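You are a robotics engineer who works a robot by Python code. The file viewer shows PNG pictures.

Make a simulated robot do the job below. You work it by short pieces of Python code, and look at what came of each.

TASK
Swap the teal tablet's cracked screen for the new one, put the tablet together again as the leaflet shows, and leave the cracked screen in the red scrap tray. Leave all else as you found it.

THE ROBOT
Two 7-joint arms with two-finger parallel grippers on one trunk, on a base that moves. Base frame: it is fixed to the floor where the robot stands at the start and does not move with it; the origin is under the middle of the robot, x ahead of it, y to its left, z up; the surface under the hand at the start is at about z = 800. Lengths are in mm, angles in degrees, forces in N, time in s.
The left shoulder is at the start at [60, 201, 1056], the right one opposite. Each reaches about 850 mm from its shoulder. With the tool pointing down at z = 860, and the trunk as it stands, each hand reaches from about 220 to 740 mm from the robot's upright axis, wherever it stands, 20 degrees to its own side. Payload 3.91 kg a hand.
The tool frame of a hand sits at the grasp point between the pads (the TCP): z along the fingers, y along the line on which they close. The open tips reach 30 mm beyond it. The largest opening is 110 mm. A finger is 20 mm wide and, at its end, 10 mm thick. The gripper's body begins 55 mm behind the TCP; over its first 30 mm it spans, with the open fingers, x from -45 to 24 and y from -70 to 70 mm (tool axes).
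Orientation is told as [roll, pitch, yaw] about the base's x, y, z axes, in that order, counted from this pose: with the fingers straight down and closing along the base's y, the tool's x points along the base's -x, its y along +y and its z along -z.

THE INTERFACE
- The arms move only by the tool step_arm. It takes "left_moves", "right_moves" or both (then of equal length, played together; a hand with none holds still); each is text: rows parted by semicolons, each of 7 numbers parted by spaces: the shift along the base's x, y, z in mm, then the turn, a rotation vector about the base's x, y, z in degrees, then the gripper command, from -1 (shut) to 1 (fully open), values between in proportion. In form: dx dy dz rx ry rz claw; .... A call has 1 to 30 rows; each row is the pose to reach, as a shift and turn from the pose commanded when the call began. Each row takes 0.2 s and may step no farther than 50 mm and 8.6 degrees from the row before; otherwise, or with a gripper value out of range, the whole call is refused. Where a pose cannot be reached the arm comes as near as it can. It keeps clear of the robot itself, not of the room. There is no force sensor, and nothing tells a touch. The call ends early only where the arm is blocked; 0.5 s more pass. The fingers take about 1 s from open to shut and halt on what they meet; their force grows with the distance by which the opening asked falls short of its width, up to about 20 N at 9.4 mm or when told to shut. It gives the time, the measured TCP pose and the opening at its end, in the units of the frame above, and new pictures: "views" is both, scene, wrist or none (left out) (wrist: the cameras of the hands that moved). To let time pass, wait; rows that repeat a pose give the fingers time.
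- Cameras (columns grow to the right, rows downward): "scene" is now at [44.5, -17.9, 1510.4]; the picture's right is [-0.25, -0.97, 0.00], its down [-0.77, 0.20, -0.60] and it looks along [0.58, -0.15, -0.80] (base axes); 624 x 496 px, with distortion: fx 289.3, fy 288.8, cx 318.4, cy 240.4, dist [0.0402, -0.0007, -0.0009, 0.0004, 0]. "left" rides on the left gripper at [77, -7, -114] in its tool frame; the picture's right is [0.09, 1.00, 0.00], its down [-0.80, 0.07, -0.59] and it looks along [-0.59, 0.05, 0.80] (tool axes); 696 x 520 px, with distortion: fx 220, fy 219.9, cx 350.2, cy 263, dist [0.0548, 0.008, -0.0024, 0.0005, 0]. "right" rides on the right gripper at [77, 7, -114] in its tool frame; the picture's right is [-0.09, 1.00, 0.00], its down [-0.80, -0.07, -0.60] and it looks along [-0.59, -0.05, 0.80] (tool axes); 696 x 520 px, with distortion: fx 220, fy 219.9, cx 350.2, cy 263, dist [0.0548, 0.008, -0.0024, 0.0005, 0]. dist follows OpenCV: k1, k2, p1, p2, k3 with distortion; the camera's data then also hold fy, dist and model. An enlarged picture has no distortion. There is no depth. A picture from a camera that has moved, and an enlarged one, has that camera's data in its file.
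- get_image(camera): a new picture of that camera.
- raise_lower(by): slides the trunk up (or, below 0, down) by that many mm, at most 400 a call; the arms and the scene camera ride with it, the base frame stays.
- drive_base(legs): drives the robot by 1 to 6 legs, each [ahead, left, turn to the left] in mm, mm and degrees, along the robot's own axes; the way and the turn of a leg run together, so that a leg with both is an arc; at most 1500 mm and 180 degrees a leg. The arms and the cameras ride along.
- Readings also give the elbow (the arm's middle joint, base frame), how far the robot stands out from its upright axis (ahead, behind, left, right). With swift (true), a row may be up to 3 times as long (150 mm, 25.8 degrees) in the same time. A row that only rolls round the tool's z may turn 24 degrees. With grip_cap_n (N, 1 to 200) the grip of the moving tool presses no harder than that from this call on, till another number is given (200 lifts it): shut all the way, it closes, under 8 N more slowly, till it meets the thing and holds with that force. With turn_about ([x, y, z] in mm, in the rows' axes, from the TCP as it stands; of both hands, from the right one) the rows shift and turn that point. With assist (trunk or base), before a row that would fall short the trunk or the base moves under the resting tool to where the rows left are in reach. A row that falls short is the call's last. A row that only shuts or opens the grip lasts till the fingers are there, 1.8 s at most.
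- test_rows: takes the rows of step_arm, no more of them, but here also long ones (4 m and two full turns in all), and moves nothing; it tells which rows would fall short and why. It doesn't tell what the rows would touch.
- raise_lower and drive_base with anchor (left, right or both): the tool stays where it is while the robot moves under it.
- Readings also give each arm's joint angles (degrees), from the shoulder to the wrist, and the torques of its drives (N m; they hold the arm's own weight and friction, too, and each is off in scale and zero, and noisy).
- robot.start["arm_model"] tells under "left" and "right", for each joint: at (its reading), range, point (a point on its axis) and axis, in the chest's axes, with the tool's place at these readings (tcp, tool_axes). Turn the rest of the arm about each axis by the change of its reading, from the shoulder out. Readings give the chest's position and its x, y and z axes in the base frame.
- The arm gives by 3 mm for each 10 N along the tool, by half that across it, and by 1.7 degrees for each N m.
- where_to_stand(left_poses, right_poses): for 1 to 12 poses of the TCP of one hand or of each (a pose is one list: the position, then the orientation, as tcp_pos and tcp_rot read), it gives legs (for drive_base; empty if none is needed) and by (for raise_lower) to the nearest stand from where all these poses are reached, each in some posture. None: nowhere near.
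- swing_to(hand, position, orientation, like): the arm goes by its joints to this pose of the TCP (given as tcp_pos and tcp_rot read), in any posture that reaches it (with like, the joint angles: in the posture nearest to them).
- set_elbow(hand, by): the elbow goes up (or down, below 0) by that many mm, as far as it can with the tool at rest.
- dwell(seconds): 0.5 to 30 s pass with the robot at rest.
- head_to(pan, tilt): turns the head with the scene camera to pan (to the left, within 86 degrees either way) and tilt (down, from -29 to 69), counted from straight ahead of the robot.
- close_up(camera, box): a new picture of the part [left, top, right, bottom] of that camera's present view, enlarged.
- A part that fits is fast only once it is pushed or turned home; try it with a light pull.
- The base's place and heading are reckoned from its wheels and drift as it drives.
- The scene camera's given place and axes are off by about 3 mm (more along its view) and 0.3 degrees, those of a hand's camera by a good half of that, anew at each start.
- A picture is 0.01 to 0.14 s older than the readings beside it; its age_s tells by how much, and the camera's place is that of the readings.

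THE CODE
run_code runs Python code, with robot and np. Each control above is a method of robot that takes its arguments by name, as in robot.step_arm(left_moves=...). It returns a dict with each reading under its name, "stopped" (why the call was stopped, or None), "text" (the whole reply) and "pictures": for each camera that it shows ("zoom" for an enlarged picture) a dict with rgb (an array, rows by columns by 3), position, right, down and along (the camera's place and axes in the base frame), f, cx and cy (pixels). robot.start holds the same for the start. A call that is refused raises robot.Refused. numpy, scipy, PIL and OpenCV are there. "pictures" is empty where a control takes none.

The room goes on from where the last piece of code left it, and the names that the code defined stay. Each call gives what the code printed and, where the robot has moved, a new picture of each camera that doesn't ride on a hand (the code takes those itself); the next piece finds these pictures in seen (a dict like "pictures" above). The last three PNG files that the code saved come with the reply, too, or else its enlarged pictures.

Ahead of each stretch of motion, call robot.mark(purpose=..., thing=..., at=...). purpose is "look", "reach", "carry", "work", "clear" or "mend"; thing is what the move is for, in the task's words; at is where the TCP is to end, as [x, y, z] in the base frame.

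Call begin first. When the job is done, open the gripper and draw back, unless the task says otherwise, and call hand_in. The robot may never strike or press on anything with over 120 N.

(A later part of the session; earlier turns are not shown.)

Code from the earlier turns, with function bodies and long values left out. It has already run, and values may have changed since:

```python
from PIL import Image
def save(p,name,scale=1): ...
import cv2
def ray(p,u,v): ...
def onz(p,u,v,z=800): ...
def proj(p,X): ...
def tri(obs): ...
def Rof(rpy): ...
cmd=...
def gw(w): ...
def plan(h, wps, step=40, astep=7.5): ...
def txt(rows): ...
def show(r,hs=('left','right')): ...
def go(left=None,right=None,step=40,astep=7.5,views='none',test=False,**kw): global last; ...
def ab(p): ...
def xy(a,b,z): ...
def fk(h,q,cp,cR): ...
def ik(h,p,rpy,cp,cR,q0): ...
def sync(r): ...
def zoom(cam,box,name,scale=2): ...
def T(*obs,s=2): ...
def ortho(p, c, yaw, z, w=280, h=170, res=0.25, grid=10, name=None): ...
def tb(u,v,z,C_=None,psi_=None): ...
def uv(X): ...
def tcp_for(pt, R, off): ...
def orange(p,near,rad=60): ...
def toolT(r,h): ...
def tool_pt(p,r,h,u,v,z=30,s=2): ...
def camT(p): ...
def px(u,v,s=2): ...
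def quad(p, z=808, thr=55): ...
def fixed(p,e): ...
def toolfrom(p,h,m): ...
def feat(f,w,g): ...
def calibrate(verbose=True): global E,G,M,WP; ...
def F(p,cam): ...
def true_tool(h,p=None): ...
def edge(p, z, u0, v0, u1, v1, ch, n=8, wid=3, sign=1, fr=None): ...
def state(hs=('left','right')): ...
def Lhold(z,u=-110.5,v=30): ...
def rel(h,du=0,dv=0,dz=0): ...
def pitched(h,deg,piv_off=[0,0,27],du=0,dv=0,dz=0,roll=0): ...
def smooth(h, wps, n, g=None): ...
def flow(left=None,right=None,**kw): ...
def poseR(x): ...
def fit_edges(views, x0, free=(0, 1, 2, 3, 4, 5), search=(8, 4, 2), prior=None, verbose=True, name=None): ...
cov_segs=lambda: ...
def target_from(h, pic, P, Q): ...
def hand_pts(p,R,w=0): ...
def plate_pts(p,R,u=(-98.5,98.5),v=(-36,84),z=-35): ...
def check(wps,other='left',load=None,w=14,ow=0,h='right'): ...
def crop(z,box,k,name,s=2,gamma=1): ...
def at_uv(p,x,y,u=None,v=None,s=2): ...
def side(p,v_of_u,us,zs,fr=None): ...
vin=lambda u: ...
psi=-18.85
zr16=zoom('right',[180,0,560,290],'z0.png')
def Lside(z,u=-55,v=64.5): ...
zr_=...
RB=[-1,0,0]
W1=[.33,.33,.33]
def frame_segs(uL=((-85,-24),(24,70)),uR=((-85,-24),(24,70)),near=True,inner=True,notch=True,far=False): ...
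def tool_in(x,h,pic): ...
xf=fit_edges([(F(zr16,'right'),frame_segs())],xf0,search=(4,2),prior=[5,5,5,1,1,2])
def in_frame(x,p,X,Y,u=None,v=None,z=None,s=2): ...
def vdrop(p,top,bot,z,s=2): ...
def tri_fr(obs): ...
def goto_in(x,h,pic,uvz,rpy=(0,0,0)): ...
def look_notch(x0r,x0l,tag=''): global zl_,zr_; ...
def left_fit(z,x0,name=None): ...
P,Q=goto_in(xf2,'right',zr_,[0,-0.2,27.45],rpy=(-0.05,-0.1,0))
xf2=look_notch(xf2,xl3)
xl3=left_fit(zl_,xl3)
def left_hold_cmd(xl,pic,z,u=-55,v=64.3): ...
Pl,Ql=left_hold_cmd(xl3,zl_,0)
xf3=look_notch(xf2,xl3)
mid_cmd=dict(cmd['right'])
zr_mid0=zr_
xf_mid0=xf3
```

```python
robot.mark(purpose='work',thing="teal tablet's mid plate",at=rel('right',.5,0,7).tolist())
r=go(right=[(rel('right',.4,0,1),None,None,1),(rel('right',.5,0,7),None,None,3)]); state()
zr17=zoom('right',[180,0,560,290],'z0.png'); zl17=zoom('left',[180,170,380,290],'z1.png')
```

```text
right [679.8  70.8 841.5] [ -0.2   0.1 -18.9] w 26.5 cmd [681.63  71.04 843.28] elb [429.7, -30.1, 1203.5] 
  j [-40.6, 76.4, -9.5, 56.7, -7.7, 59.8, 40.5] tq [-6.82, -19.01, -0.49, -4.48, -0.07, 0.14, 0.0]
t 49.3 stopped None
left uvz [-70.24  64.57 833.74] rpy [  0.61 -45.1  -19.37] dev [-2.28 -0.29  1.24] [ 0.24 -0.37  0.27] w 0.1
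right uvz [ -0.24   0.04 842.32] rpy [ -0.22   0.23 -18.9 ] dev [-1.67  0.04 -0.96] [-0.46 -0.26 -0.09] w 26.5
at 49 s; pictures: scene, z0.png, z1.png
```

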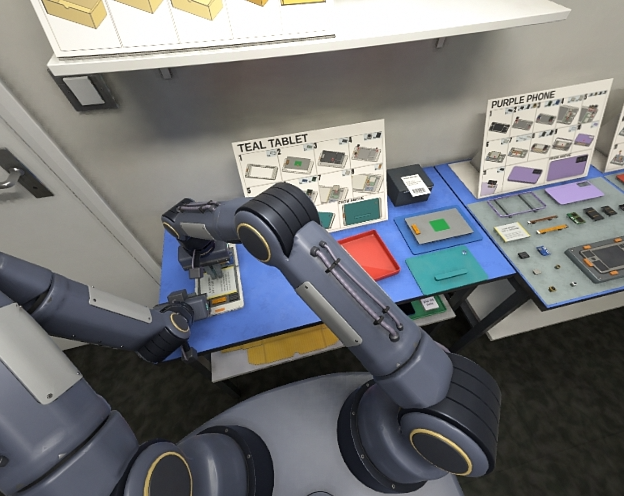

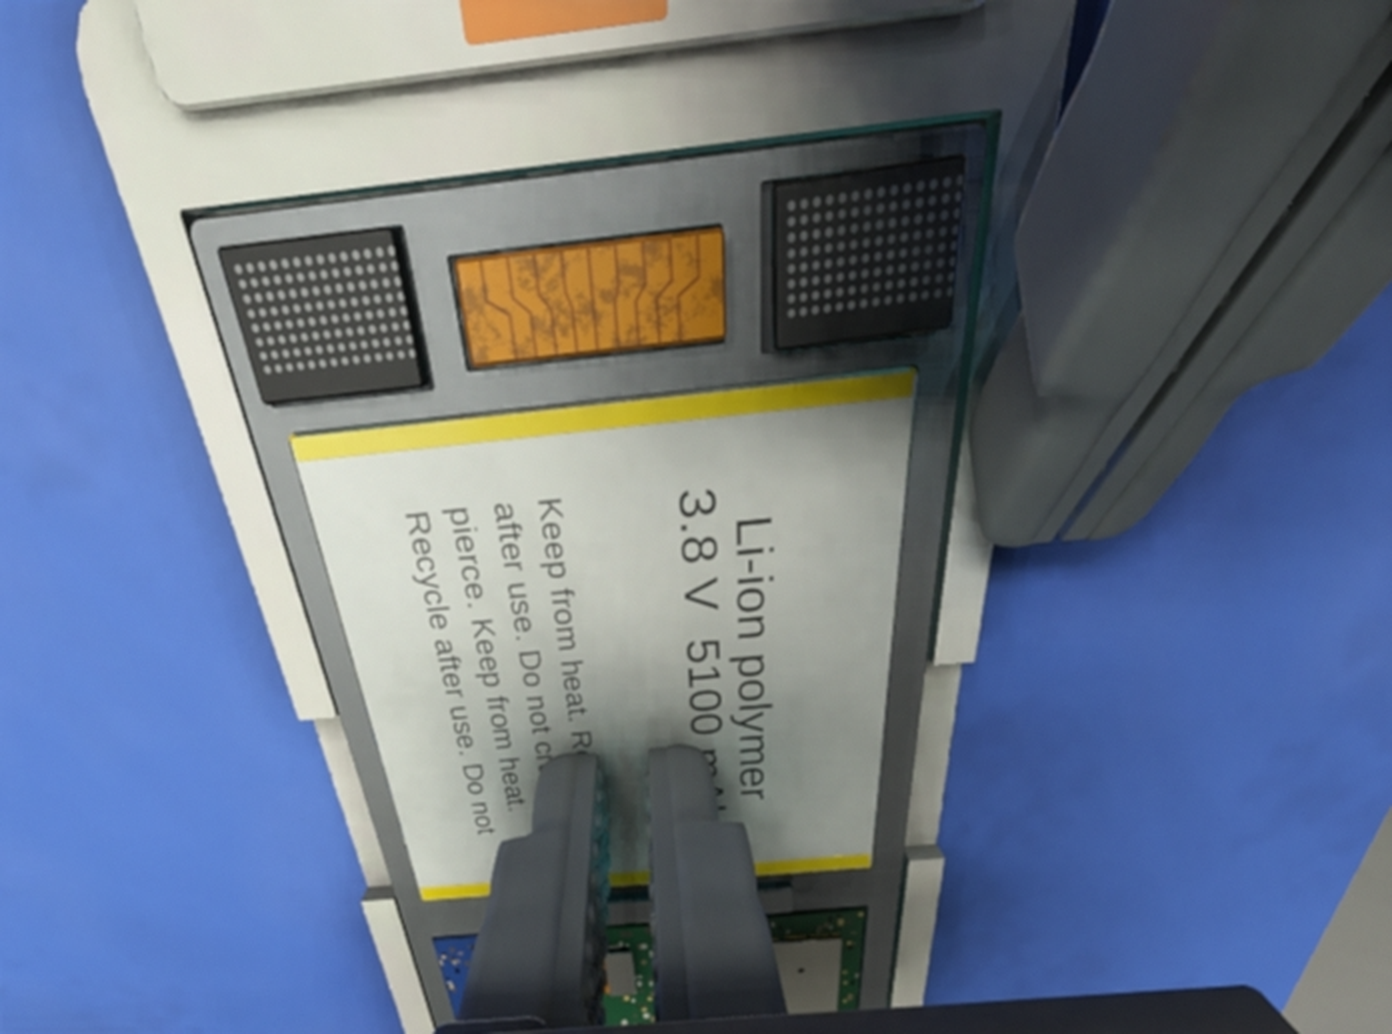

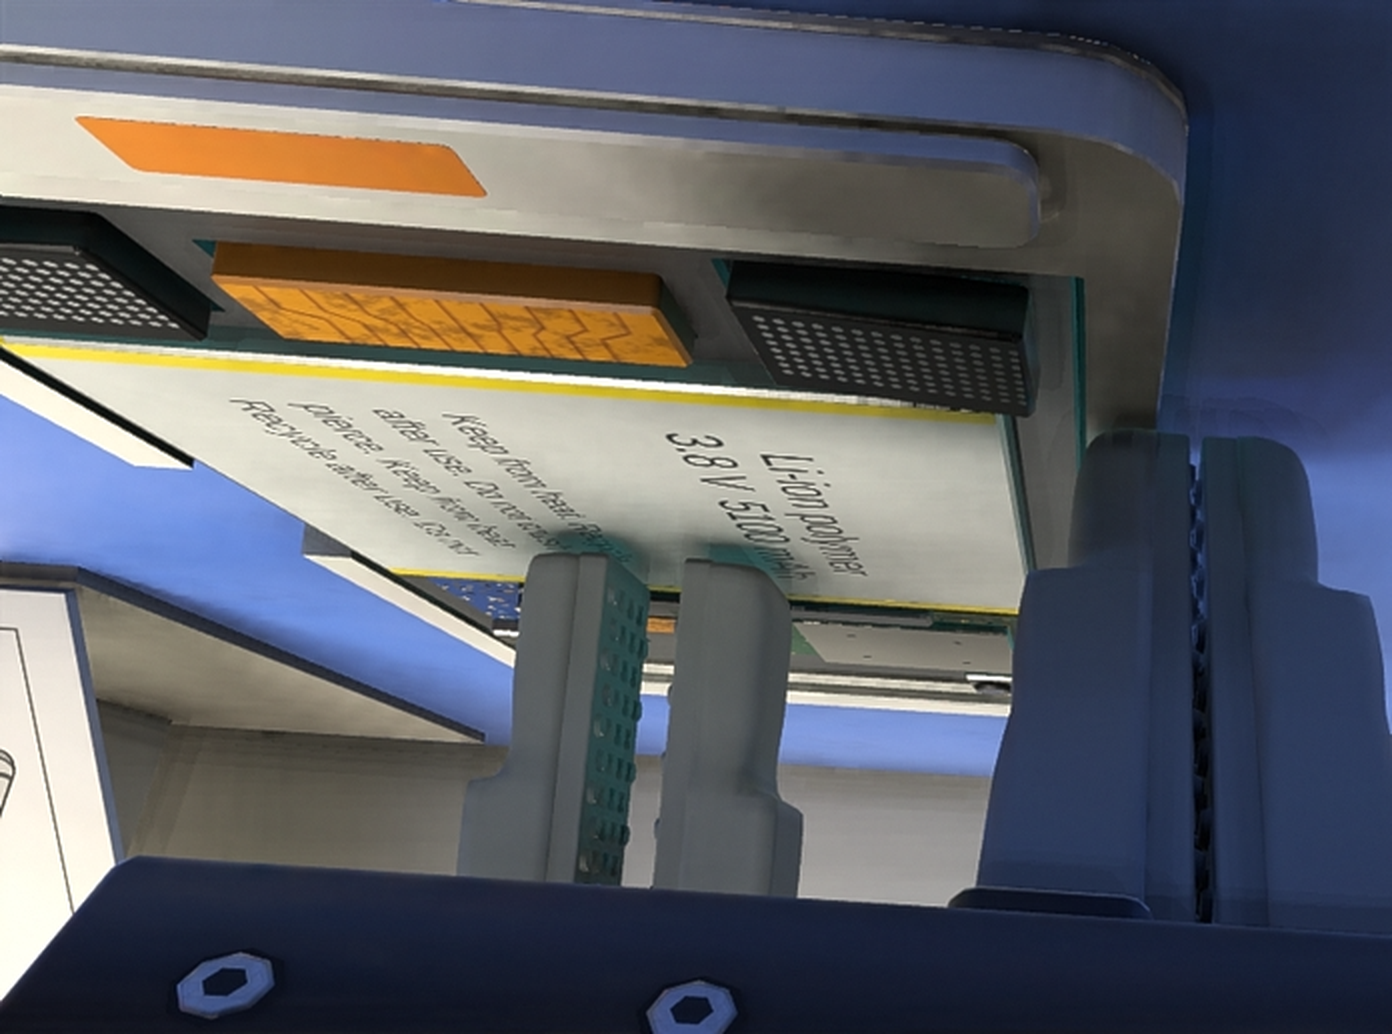

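```python
SEG_G=frame_segs(uL=((-42,-24),),uR=((-85,-24),),notch=False)+[((-20,s*56.5-1.5,0),(-20,s*56.5+1.5,0),W1,1) for s in (1,-1)]+[((24,60.1,0),(45,60.1,0),RB,1),((45,-60.1,0),(24,-60.1,0),RB,1)]
zr17=zoom('right',[180,0,560,290],'z0.png')
xf4=fit_edges([(F(zr17,'right'),SEG_G)],xf3,search=(4,2),prior=[5,5,5,.3,.3,2]); print(tool_in(xf4,'right',zr17))
def ortho_fr(p,x,z,u=(-100,70),v=(-65,65),res=.2):
    us=np.arange(*u,res); vs=np.arange(v[1],v[0],-res); uu,vv=np.meshgrid(us,vs)
    P=x[:3]+Rof(x[3:]).apply(np.c_[uu.ravel(),vv.ravel(),np.full(uu.size,z)]); q=proj(p,P).reshape(uu.shape+(2,)).astype(np.float32)
    return cv2.remap(p['rgb'],q[...,0],q[...,1],cv2.INTER_CUBIC)
ims=[ortho_fr(F(z,'right'),x,-.8,u=(-96,-40),res=.125) for z,x in ((zr16,xf),(zr_mid0,xf_mid0),(zr17,xf4))]
Image.fromarray(np.hstack(ims)).save('z1.png')
zs17=zoom('scene',[170,235,274,320],'z2.png')
```

```text
fit [681.23  73.03 808.48   0.11   0.2  -18.65] uv [  0.41   1.76 808.48] n 75 med mm 0.02699677376361989
(array([-0.77, -1.65, 33.84]), array([-0.33,  0.03, -0.25]))
at 49 s; pictures: z0.png, z1.png, z2.png
```

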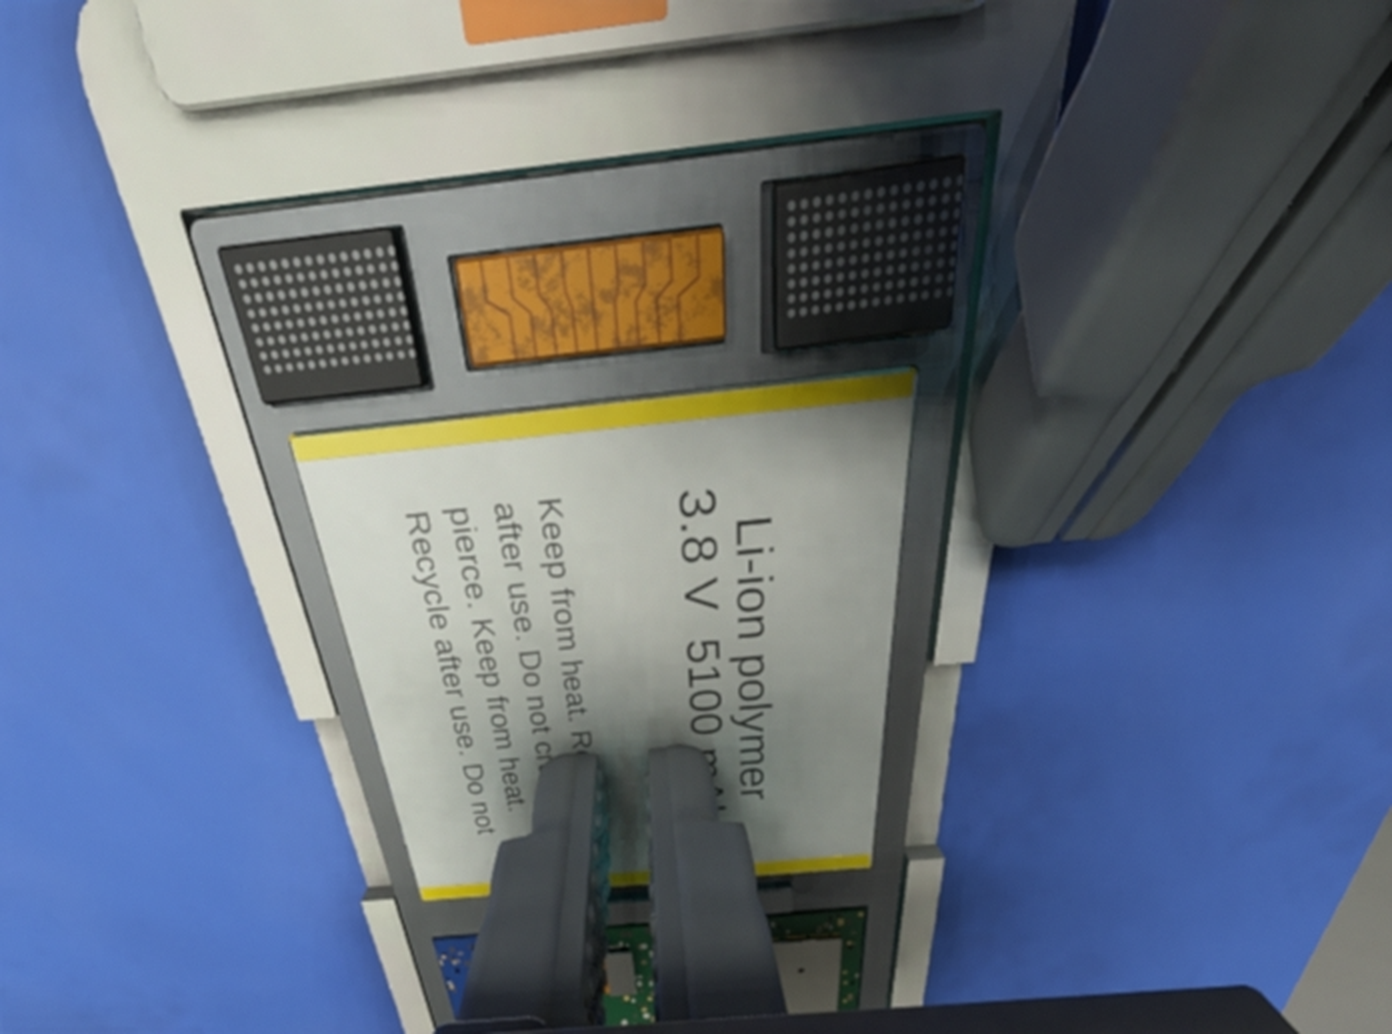

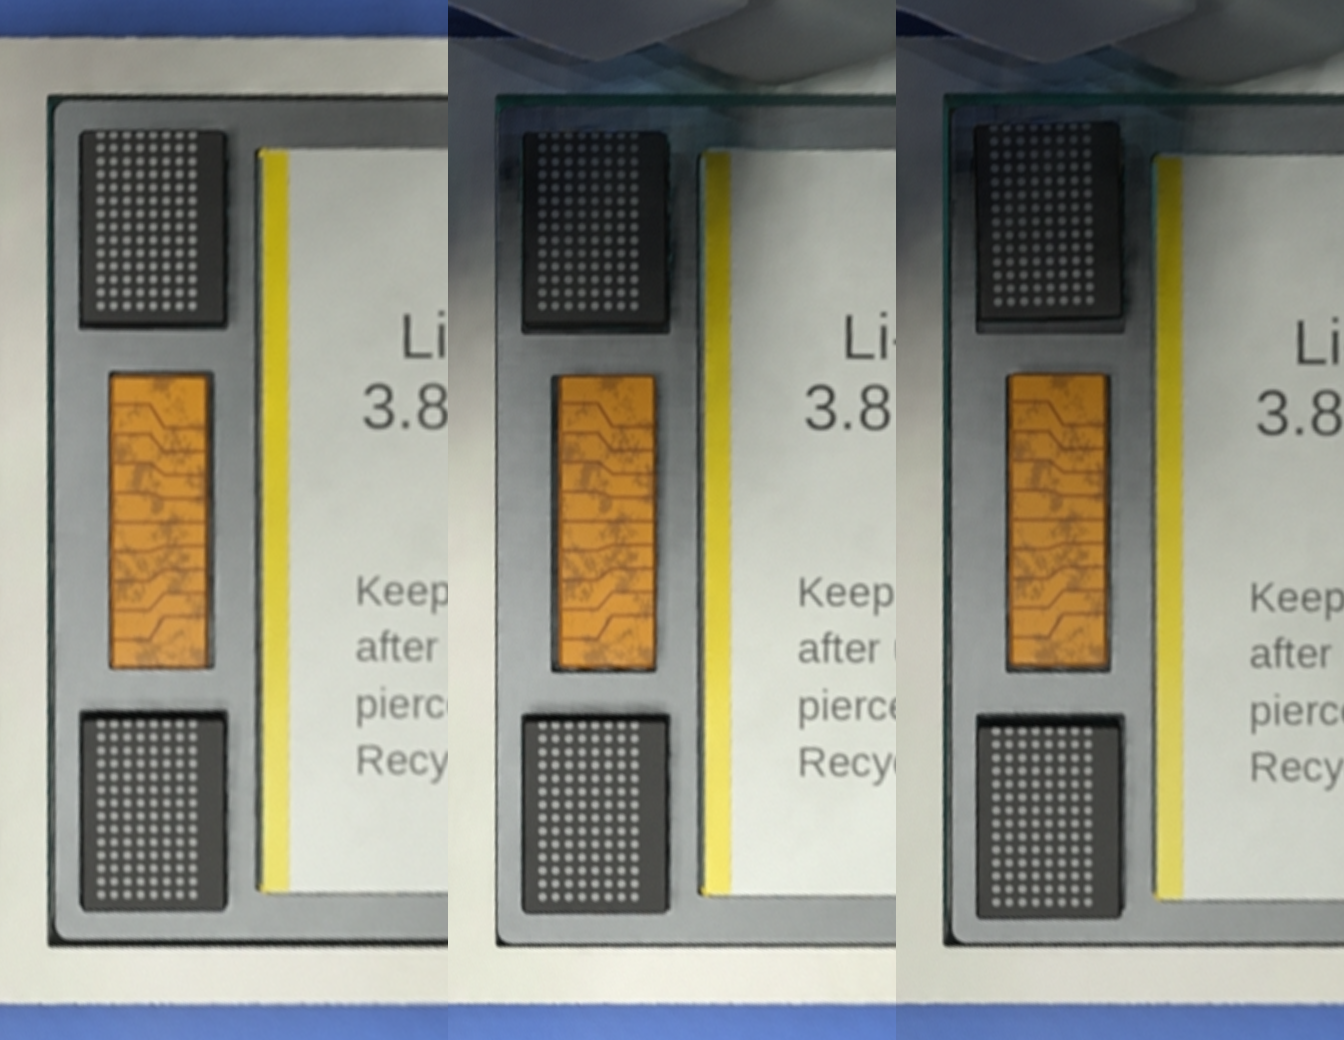

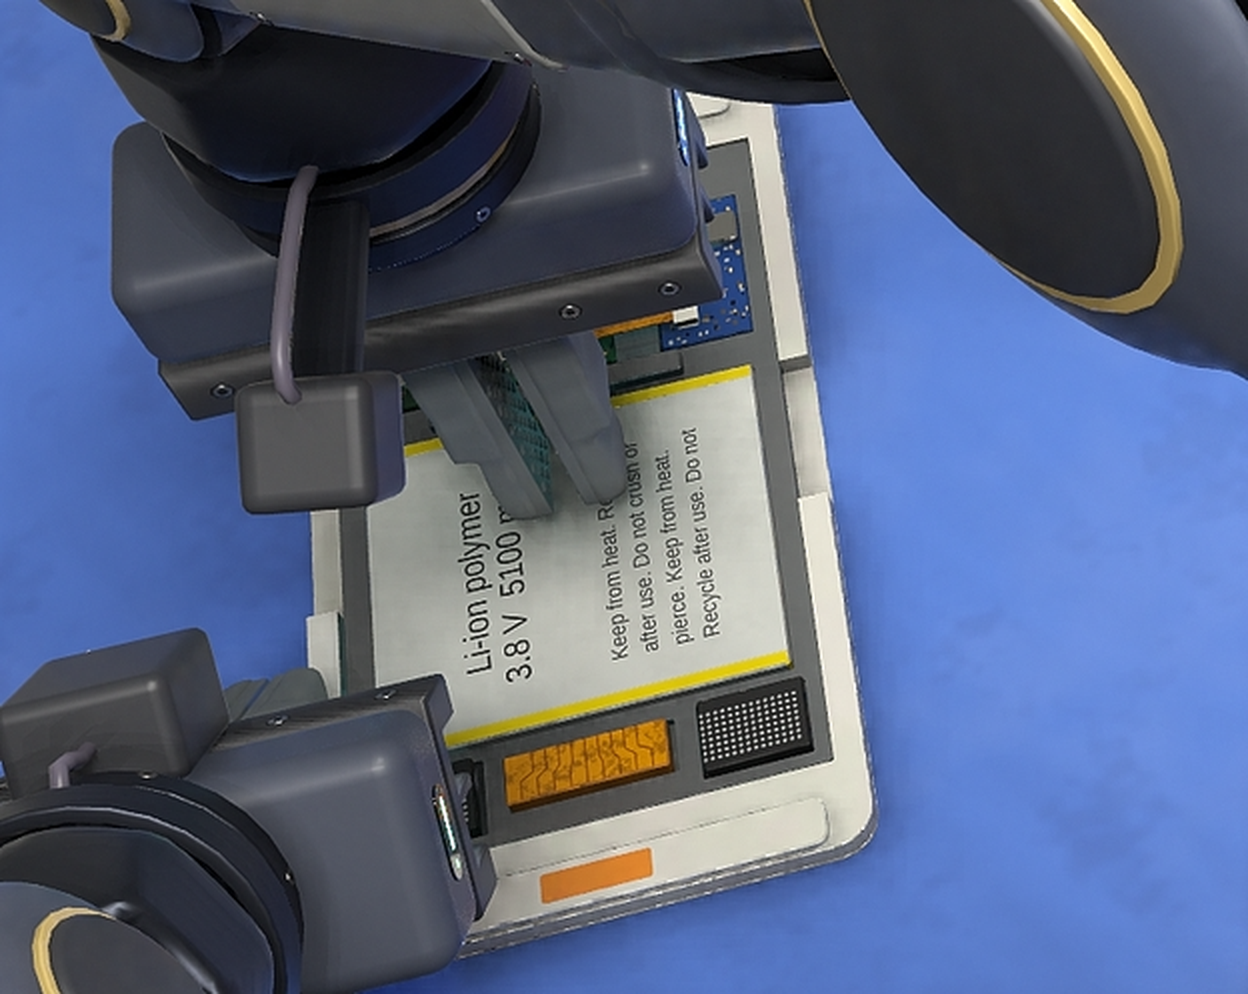

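```python
zl18=zoom('left',[262,175,378,261],'z0.png')
zl19=zoom('left',[130,160,260,256],'z1.png')
zr18=zoom('right',[380,20,500,130],'z2.png')
for z,n in ((zl18,'z0.png'),(zl19,'z1.png'),(zr18,'z2.png')): crop(z,[0,0,1392,1034],2,n,gamma=.55)
```

```text
at 49 s; pictures: z0.png, z1.png, z2.png
```

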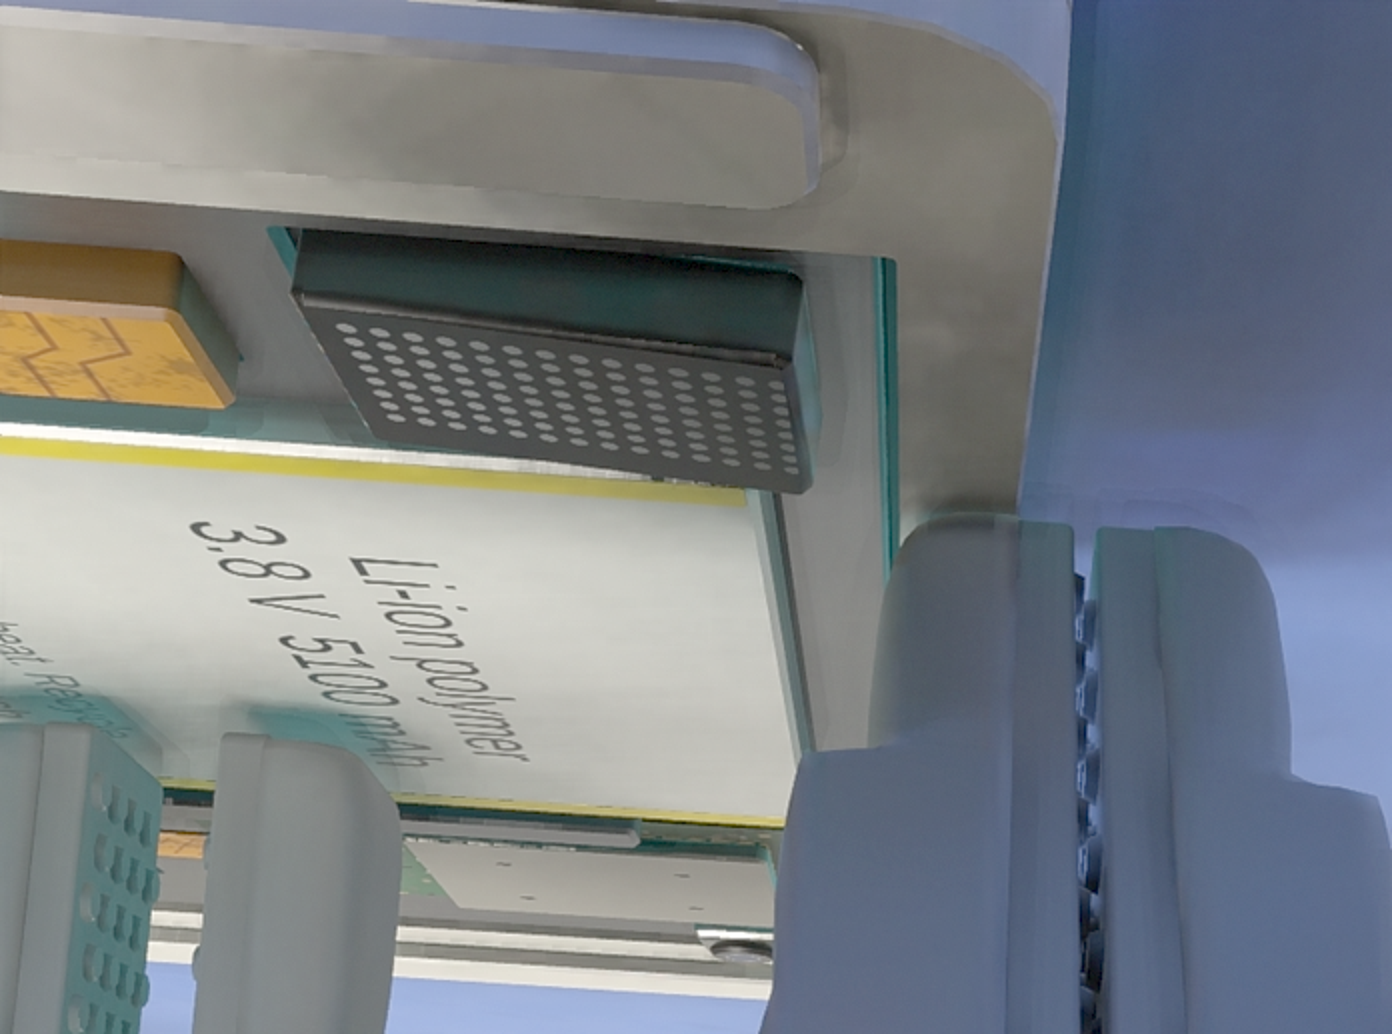

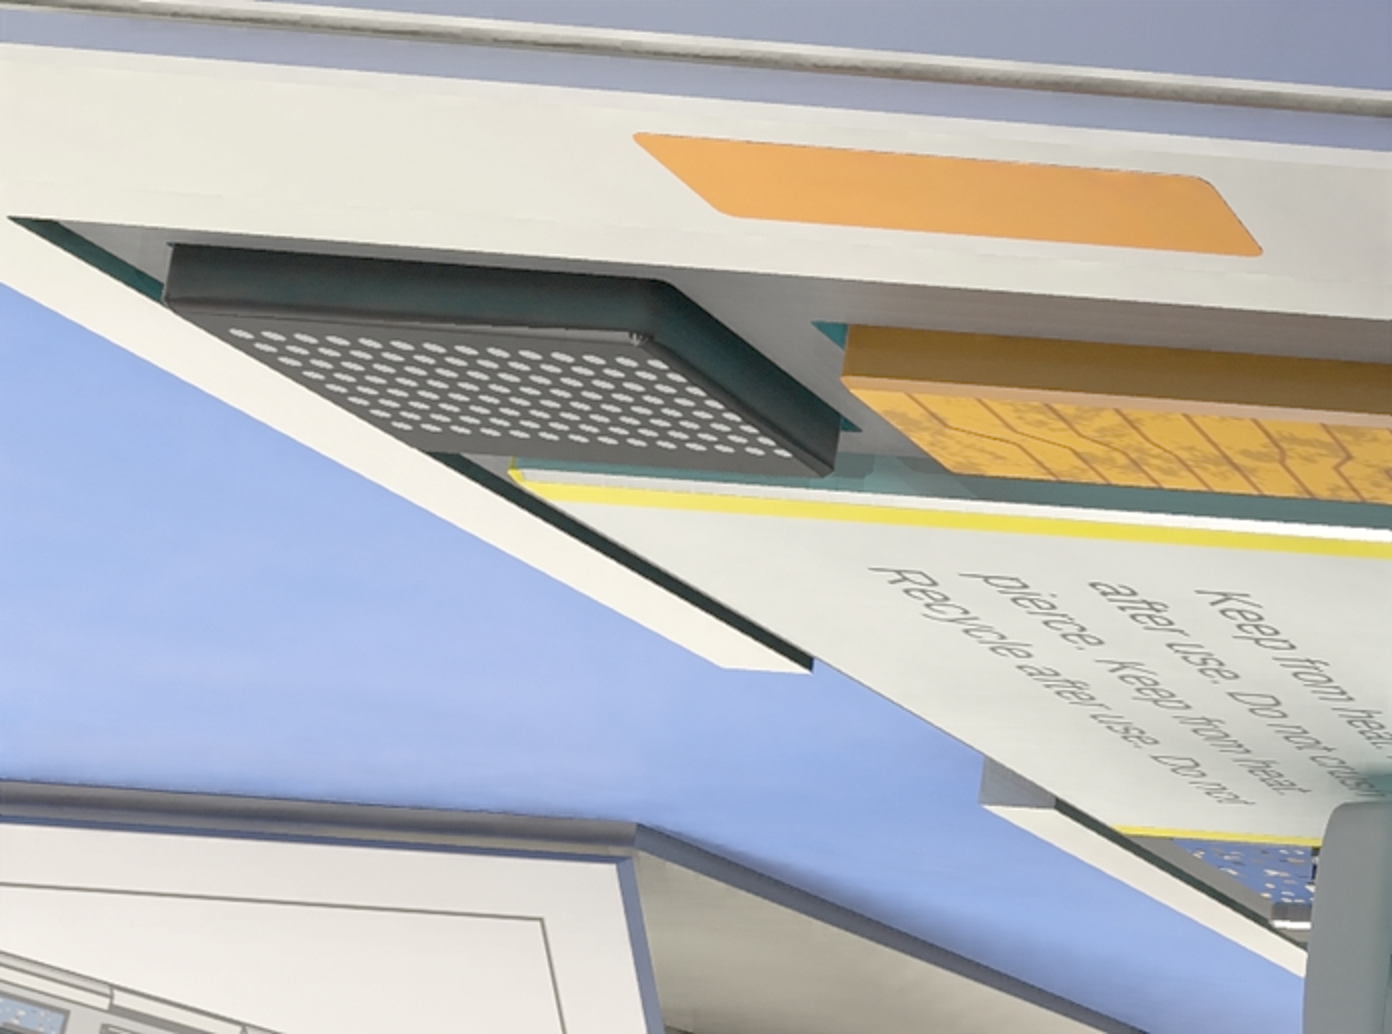

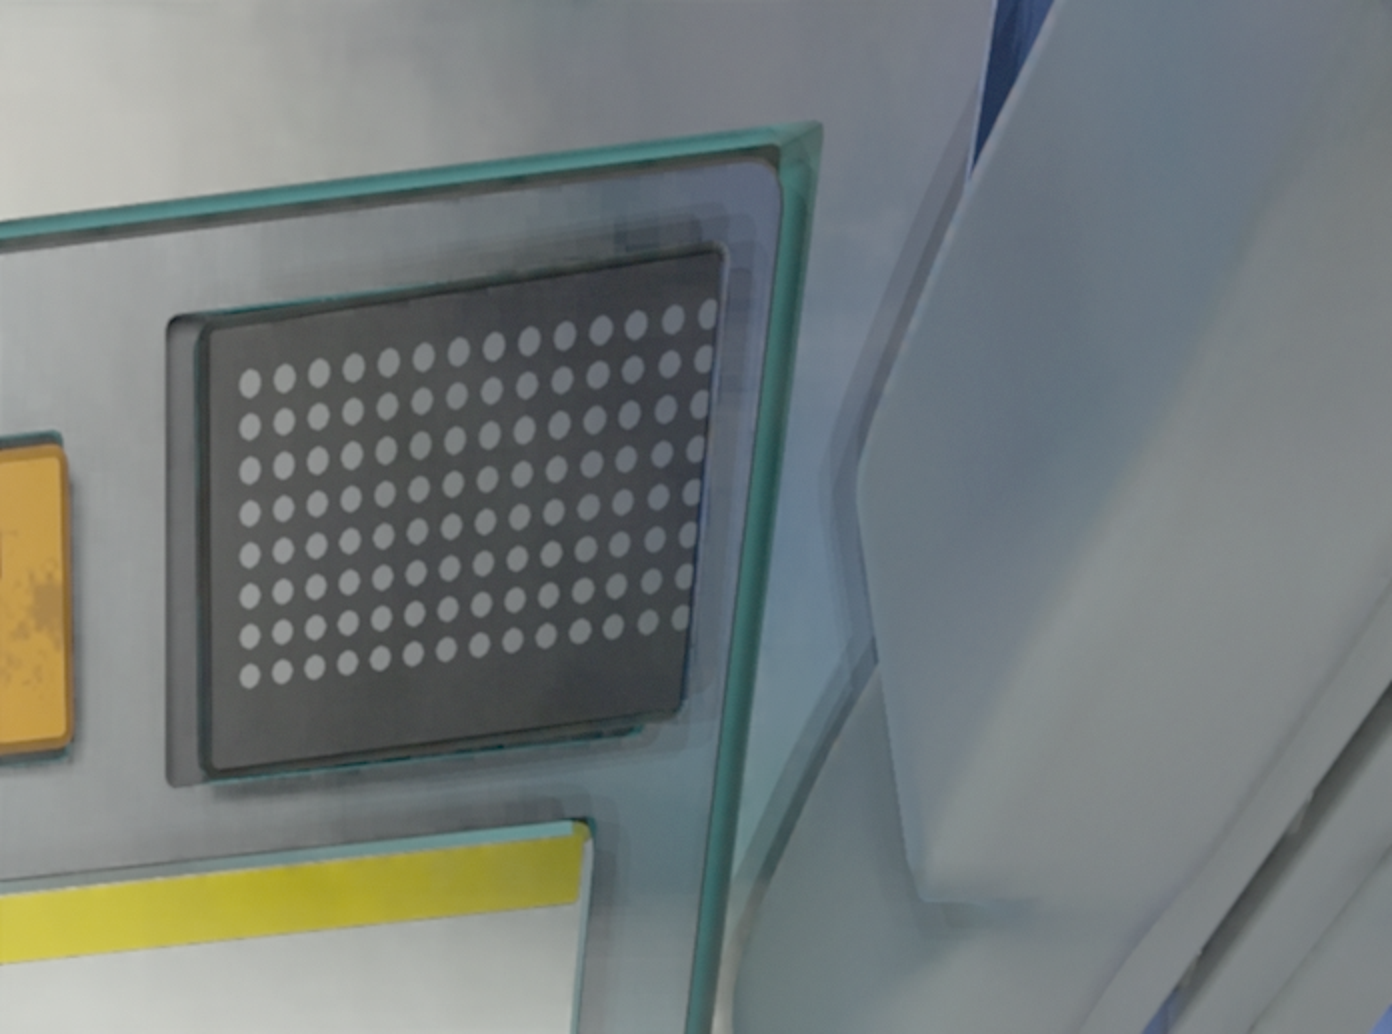

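```python
P,Q=goto_in(xf4,'right',zr17,[0,-0.2,26.7],rpy=(-0.05,0,0)); print(uv(P),uv(mid_cmd['p']),Q.as_euler('xyz',degrees=True))
robot.mark(purpose='mend',thing="teal tablet's mid plate",at=P.tolist())
r=go(left=[(rel('left',-1,0,6),None,None,2),(rel('left',-2,5,16),None,None,1),(rel('left',-2,22,21),None,None,2)],right=[(rel('right',0,0,1),None,gw(80),2),(P+[0,0,8],Q,1,1),(None,None,1,1)])
state(); xf2=look_notch(xf4,xl3)
```

```text
[  2.17   1.47 836.14] [  0.93  -0.   836.28] [  0.41   0.59 -18.55]
left [642.2 175.4 851.5] [  0.5 -44.8 -19.3] w 0.1 cmd [642.13 176.3  853.5 ] elb [509.9, 322.0, 1292.0] 
  j [11.1, 37.9, -0.9, 136.8, 9.0, -43.4, -28.1] tq [-3.46, -10.44, 3.84, -1.46, -0.04, -0.87, 0.16]
right [681.4  70.8 842.7] [  0.4   0.4 -18.5] w 109.5 cmd [682.8   72.19 844.14] elb [427.4, -30.8, 1204.8] 
  j [-40.4, 76.2, -9.2, 56.7, -7.6, 59.9, 40.0] tq [-6.73, -18.42, 0.78, -4.7, 0.02, 0.16, -0.06]
t 51.0 stopped None
left uvz [-70.63  85.17 849.99] rpy [  0.51 -44.65 -19.3 ] dev [-0.67 -1.69 -3.51] [0.32 0.07 0.26] w 0.1
right uvz [  0.48   1.36 843.61] rpy [  0.32   0.34 -18.53] dev [-1.69 -0.11 -0.53] [-0.17 -0.21  0.02] w 109.5
fit [680.64  72.65 808.67   0.12   0.24 -18.61] uv [ -0.02   1.21 808.67] n 88 med mm 0.03238668187345941
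tool in frame (array([ 0.36,  0.22, 34.95]), array([0.19, 0.1 , 0.09]))
at 51 s; pictures: scene, z0.png, z1.png
```

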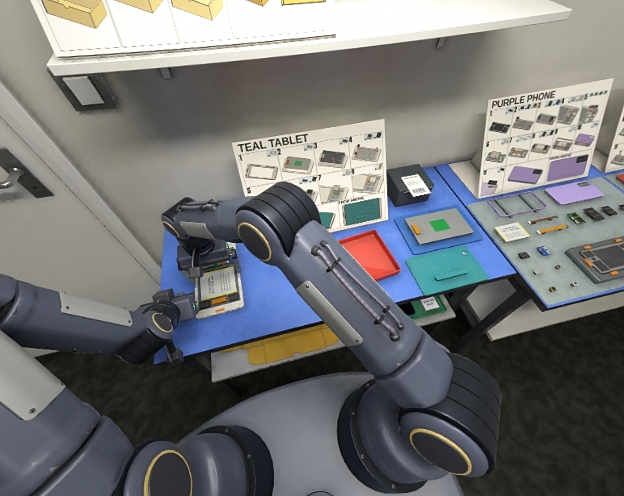

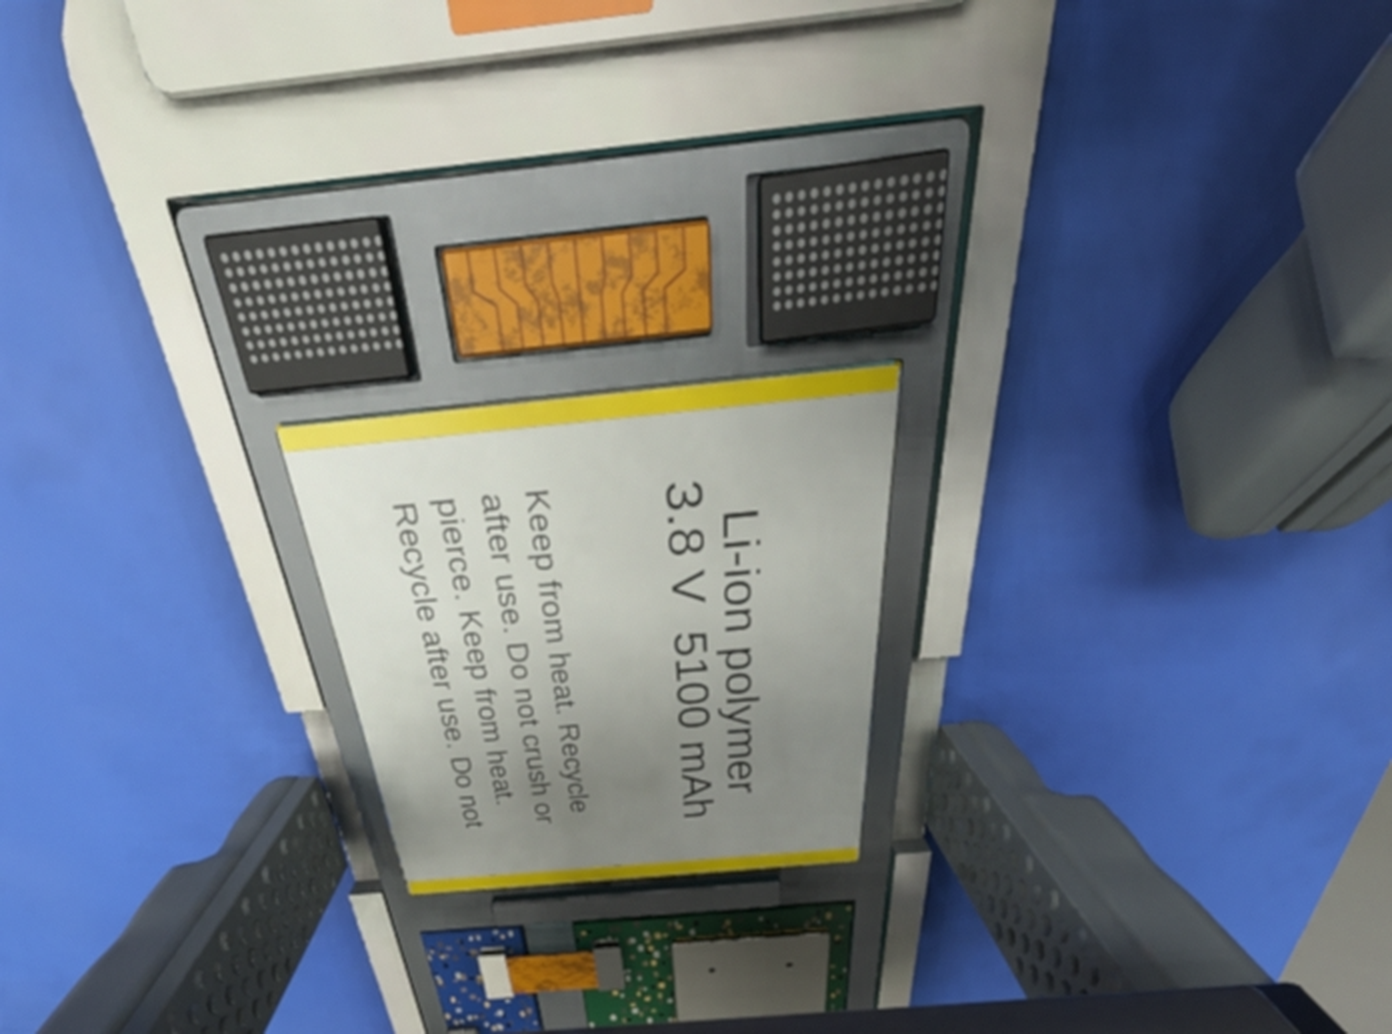

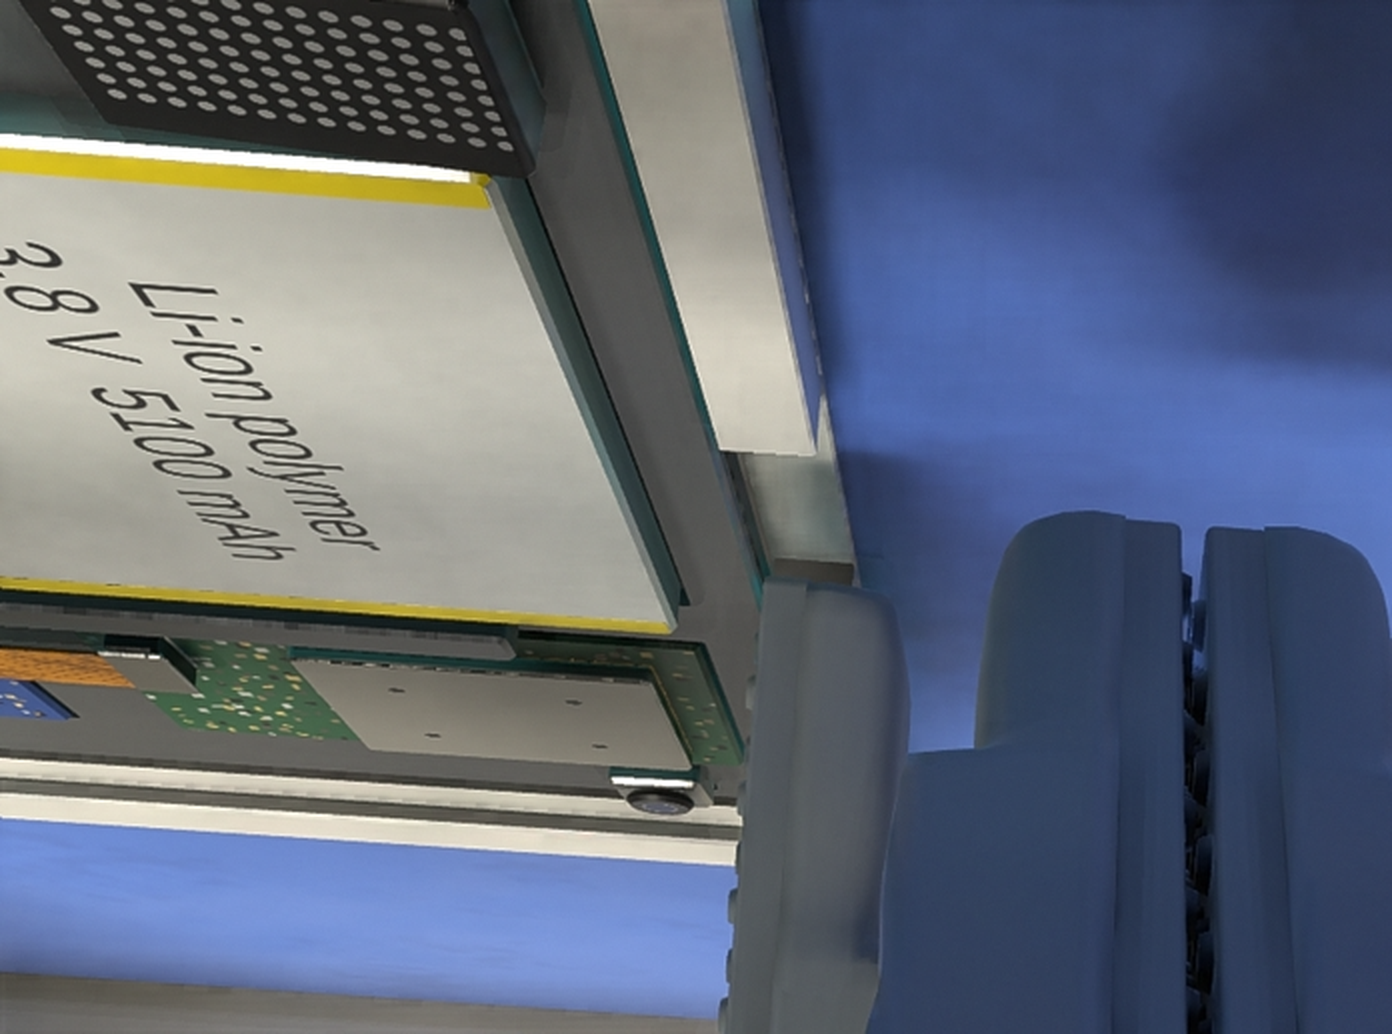

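```python
P,Q=goto_in(xf2,'right',zr_,[0,-0.35,26.5],rpy=(0,0,0))
r=go(right=[(P+[0,0,3],Q,1,1),(P,None,None,2)]); state(['right']); xf2=look_notch(xf2,xl3)
xl3=left_fit(zl_,xl3); crop(zl_,[680,400,920,580],10,'z2.png',gamma=.6)
```

```text
right [681.3  71.5 833.9] [  0.3   0.4 -18.5] w 109.5 cmd [682.25  71.79 835.69] elb [429.4, -32.1, 1201.1] 
  j [-40.2, 77.0, -9.2, 56.7, -7.6, 59.0, 40.0] tq [-7.1, -19.23, 0.44, -4.76, 0.04, 0.05, 0.02]
t 52.0 stopped None
right uvz [  0.98   0.5  834.71] rpy [  0.21   0.51 -18.59] dev [-0.81 -0.41 -0.99] [0.   0.02 0.05] w 109.5
fit [680.86  71.9  807.91   0.05   0.35 -18.68] uv [  0.43   0.56 807.91] n 88 med mm 0.03182924795968088
tool in frame (array([ 0.39, -0.04, 26.8 ]), array([0.16, 0.16, 0.09]))
fit [680.36  70.73 804.96   0.03   0.2  -18.62] uv [  0.33  -0.7  804.96] n 43 med mm 0.028294553379457292
at 52 s; pictures: scene, z0.png, z1.png, z2.png
```

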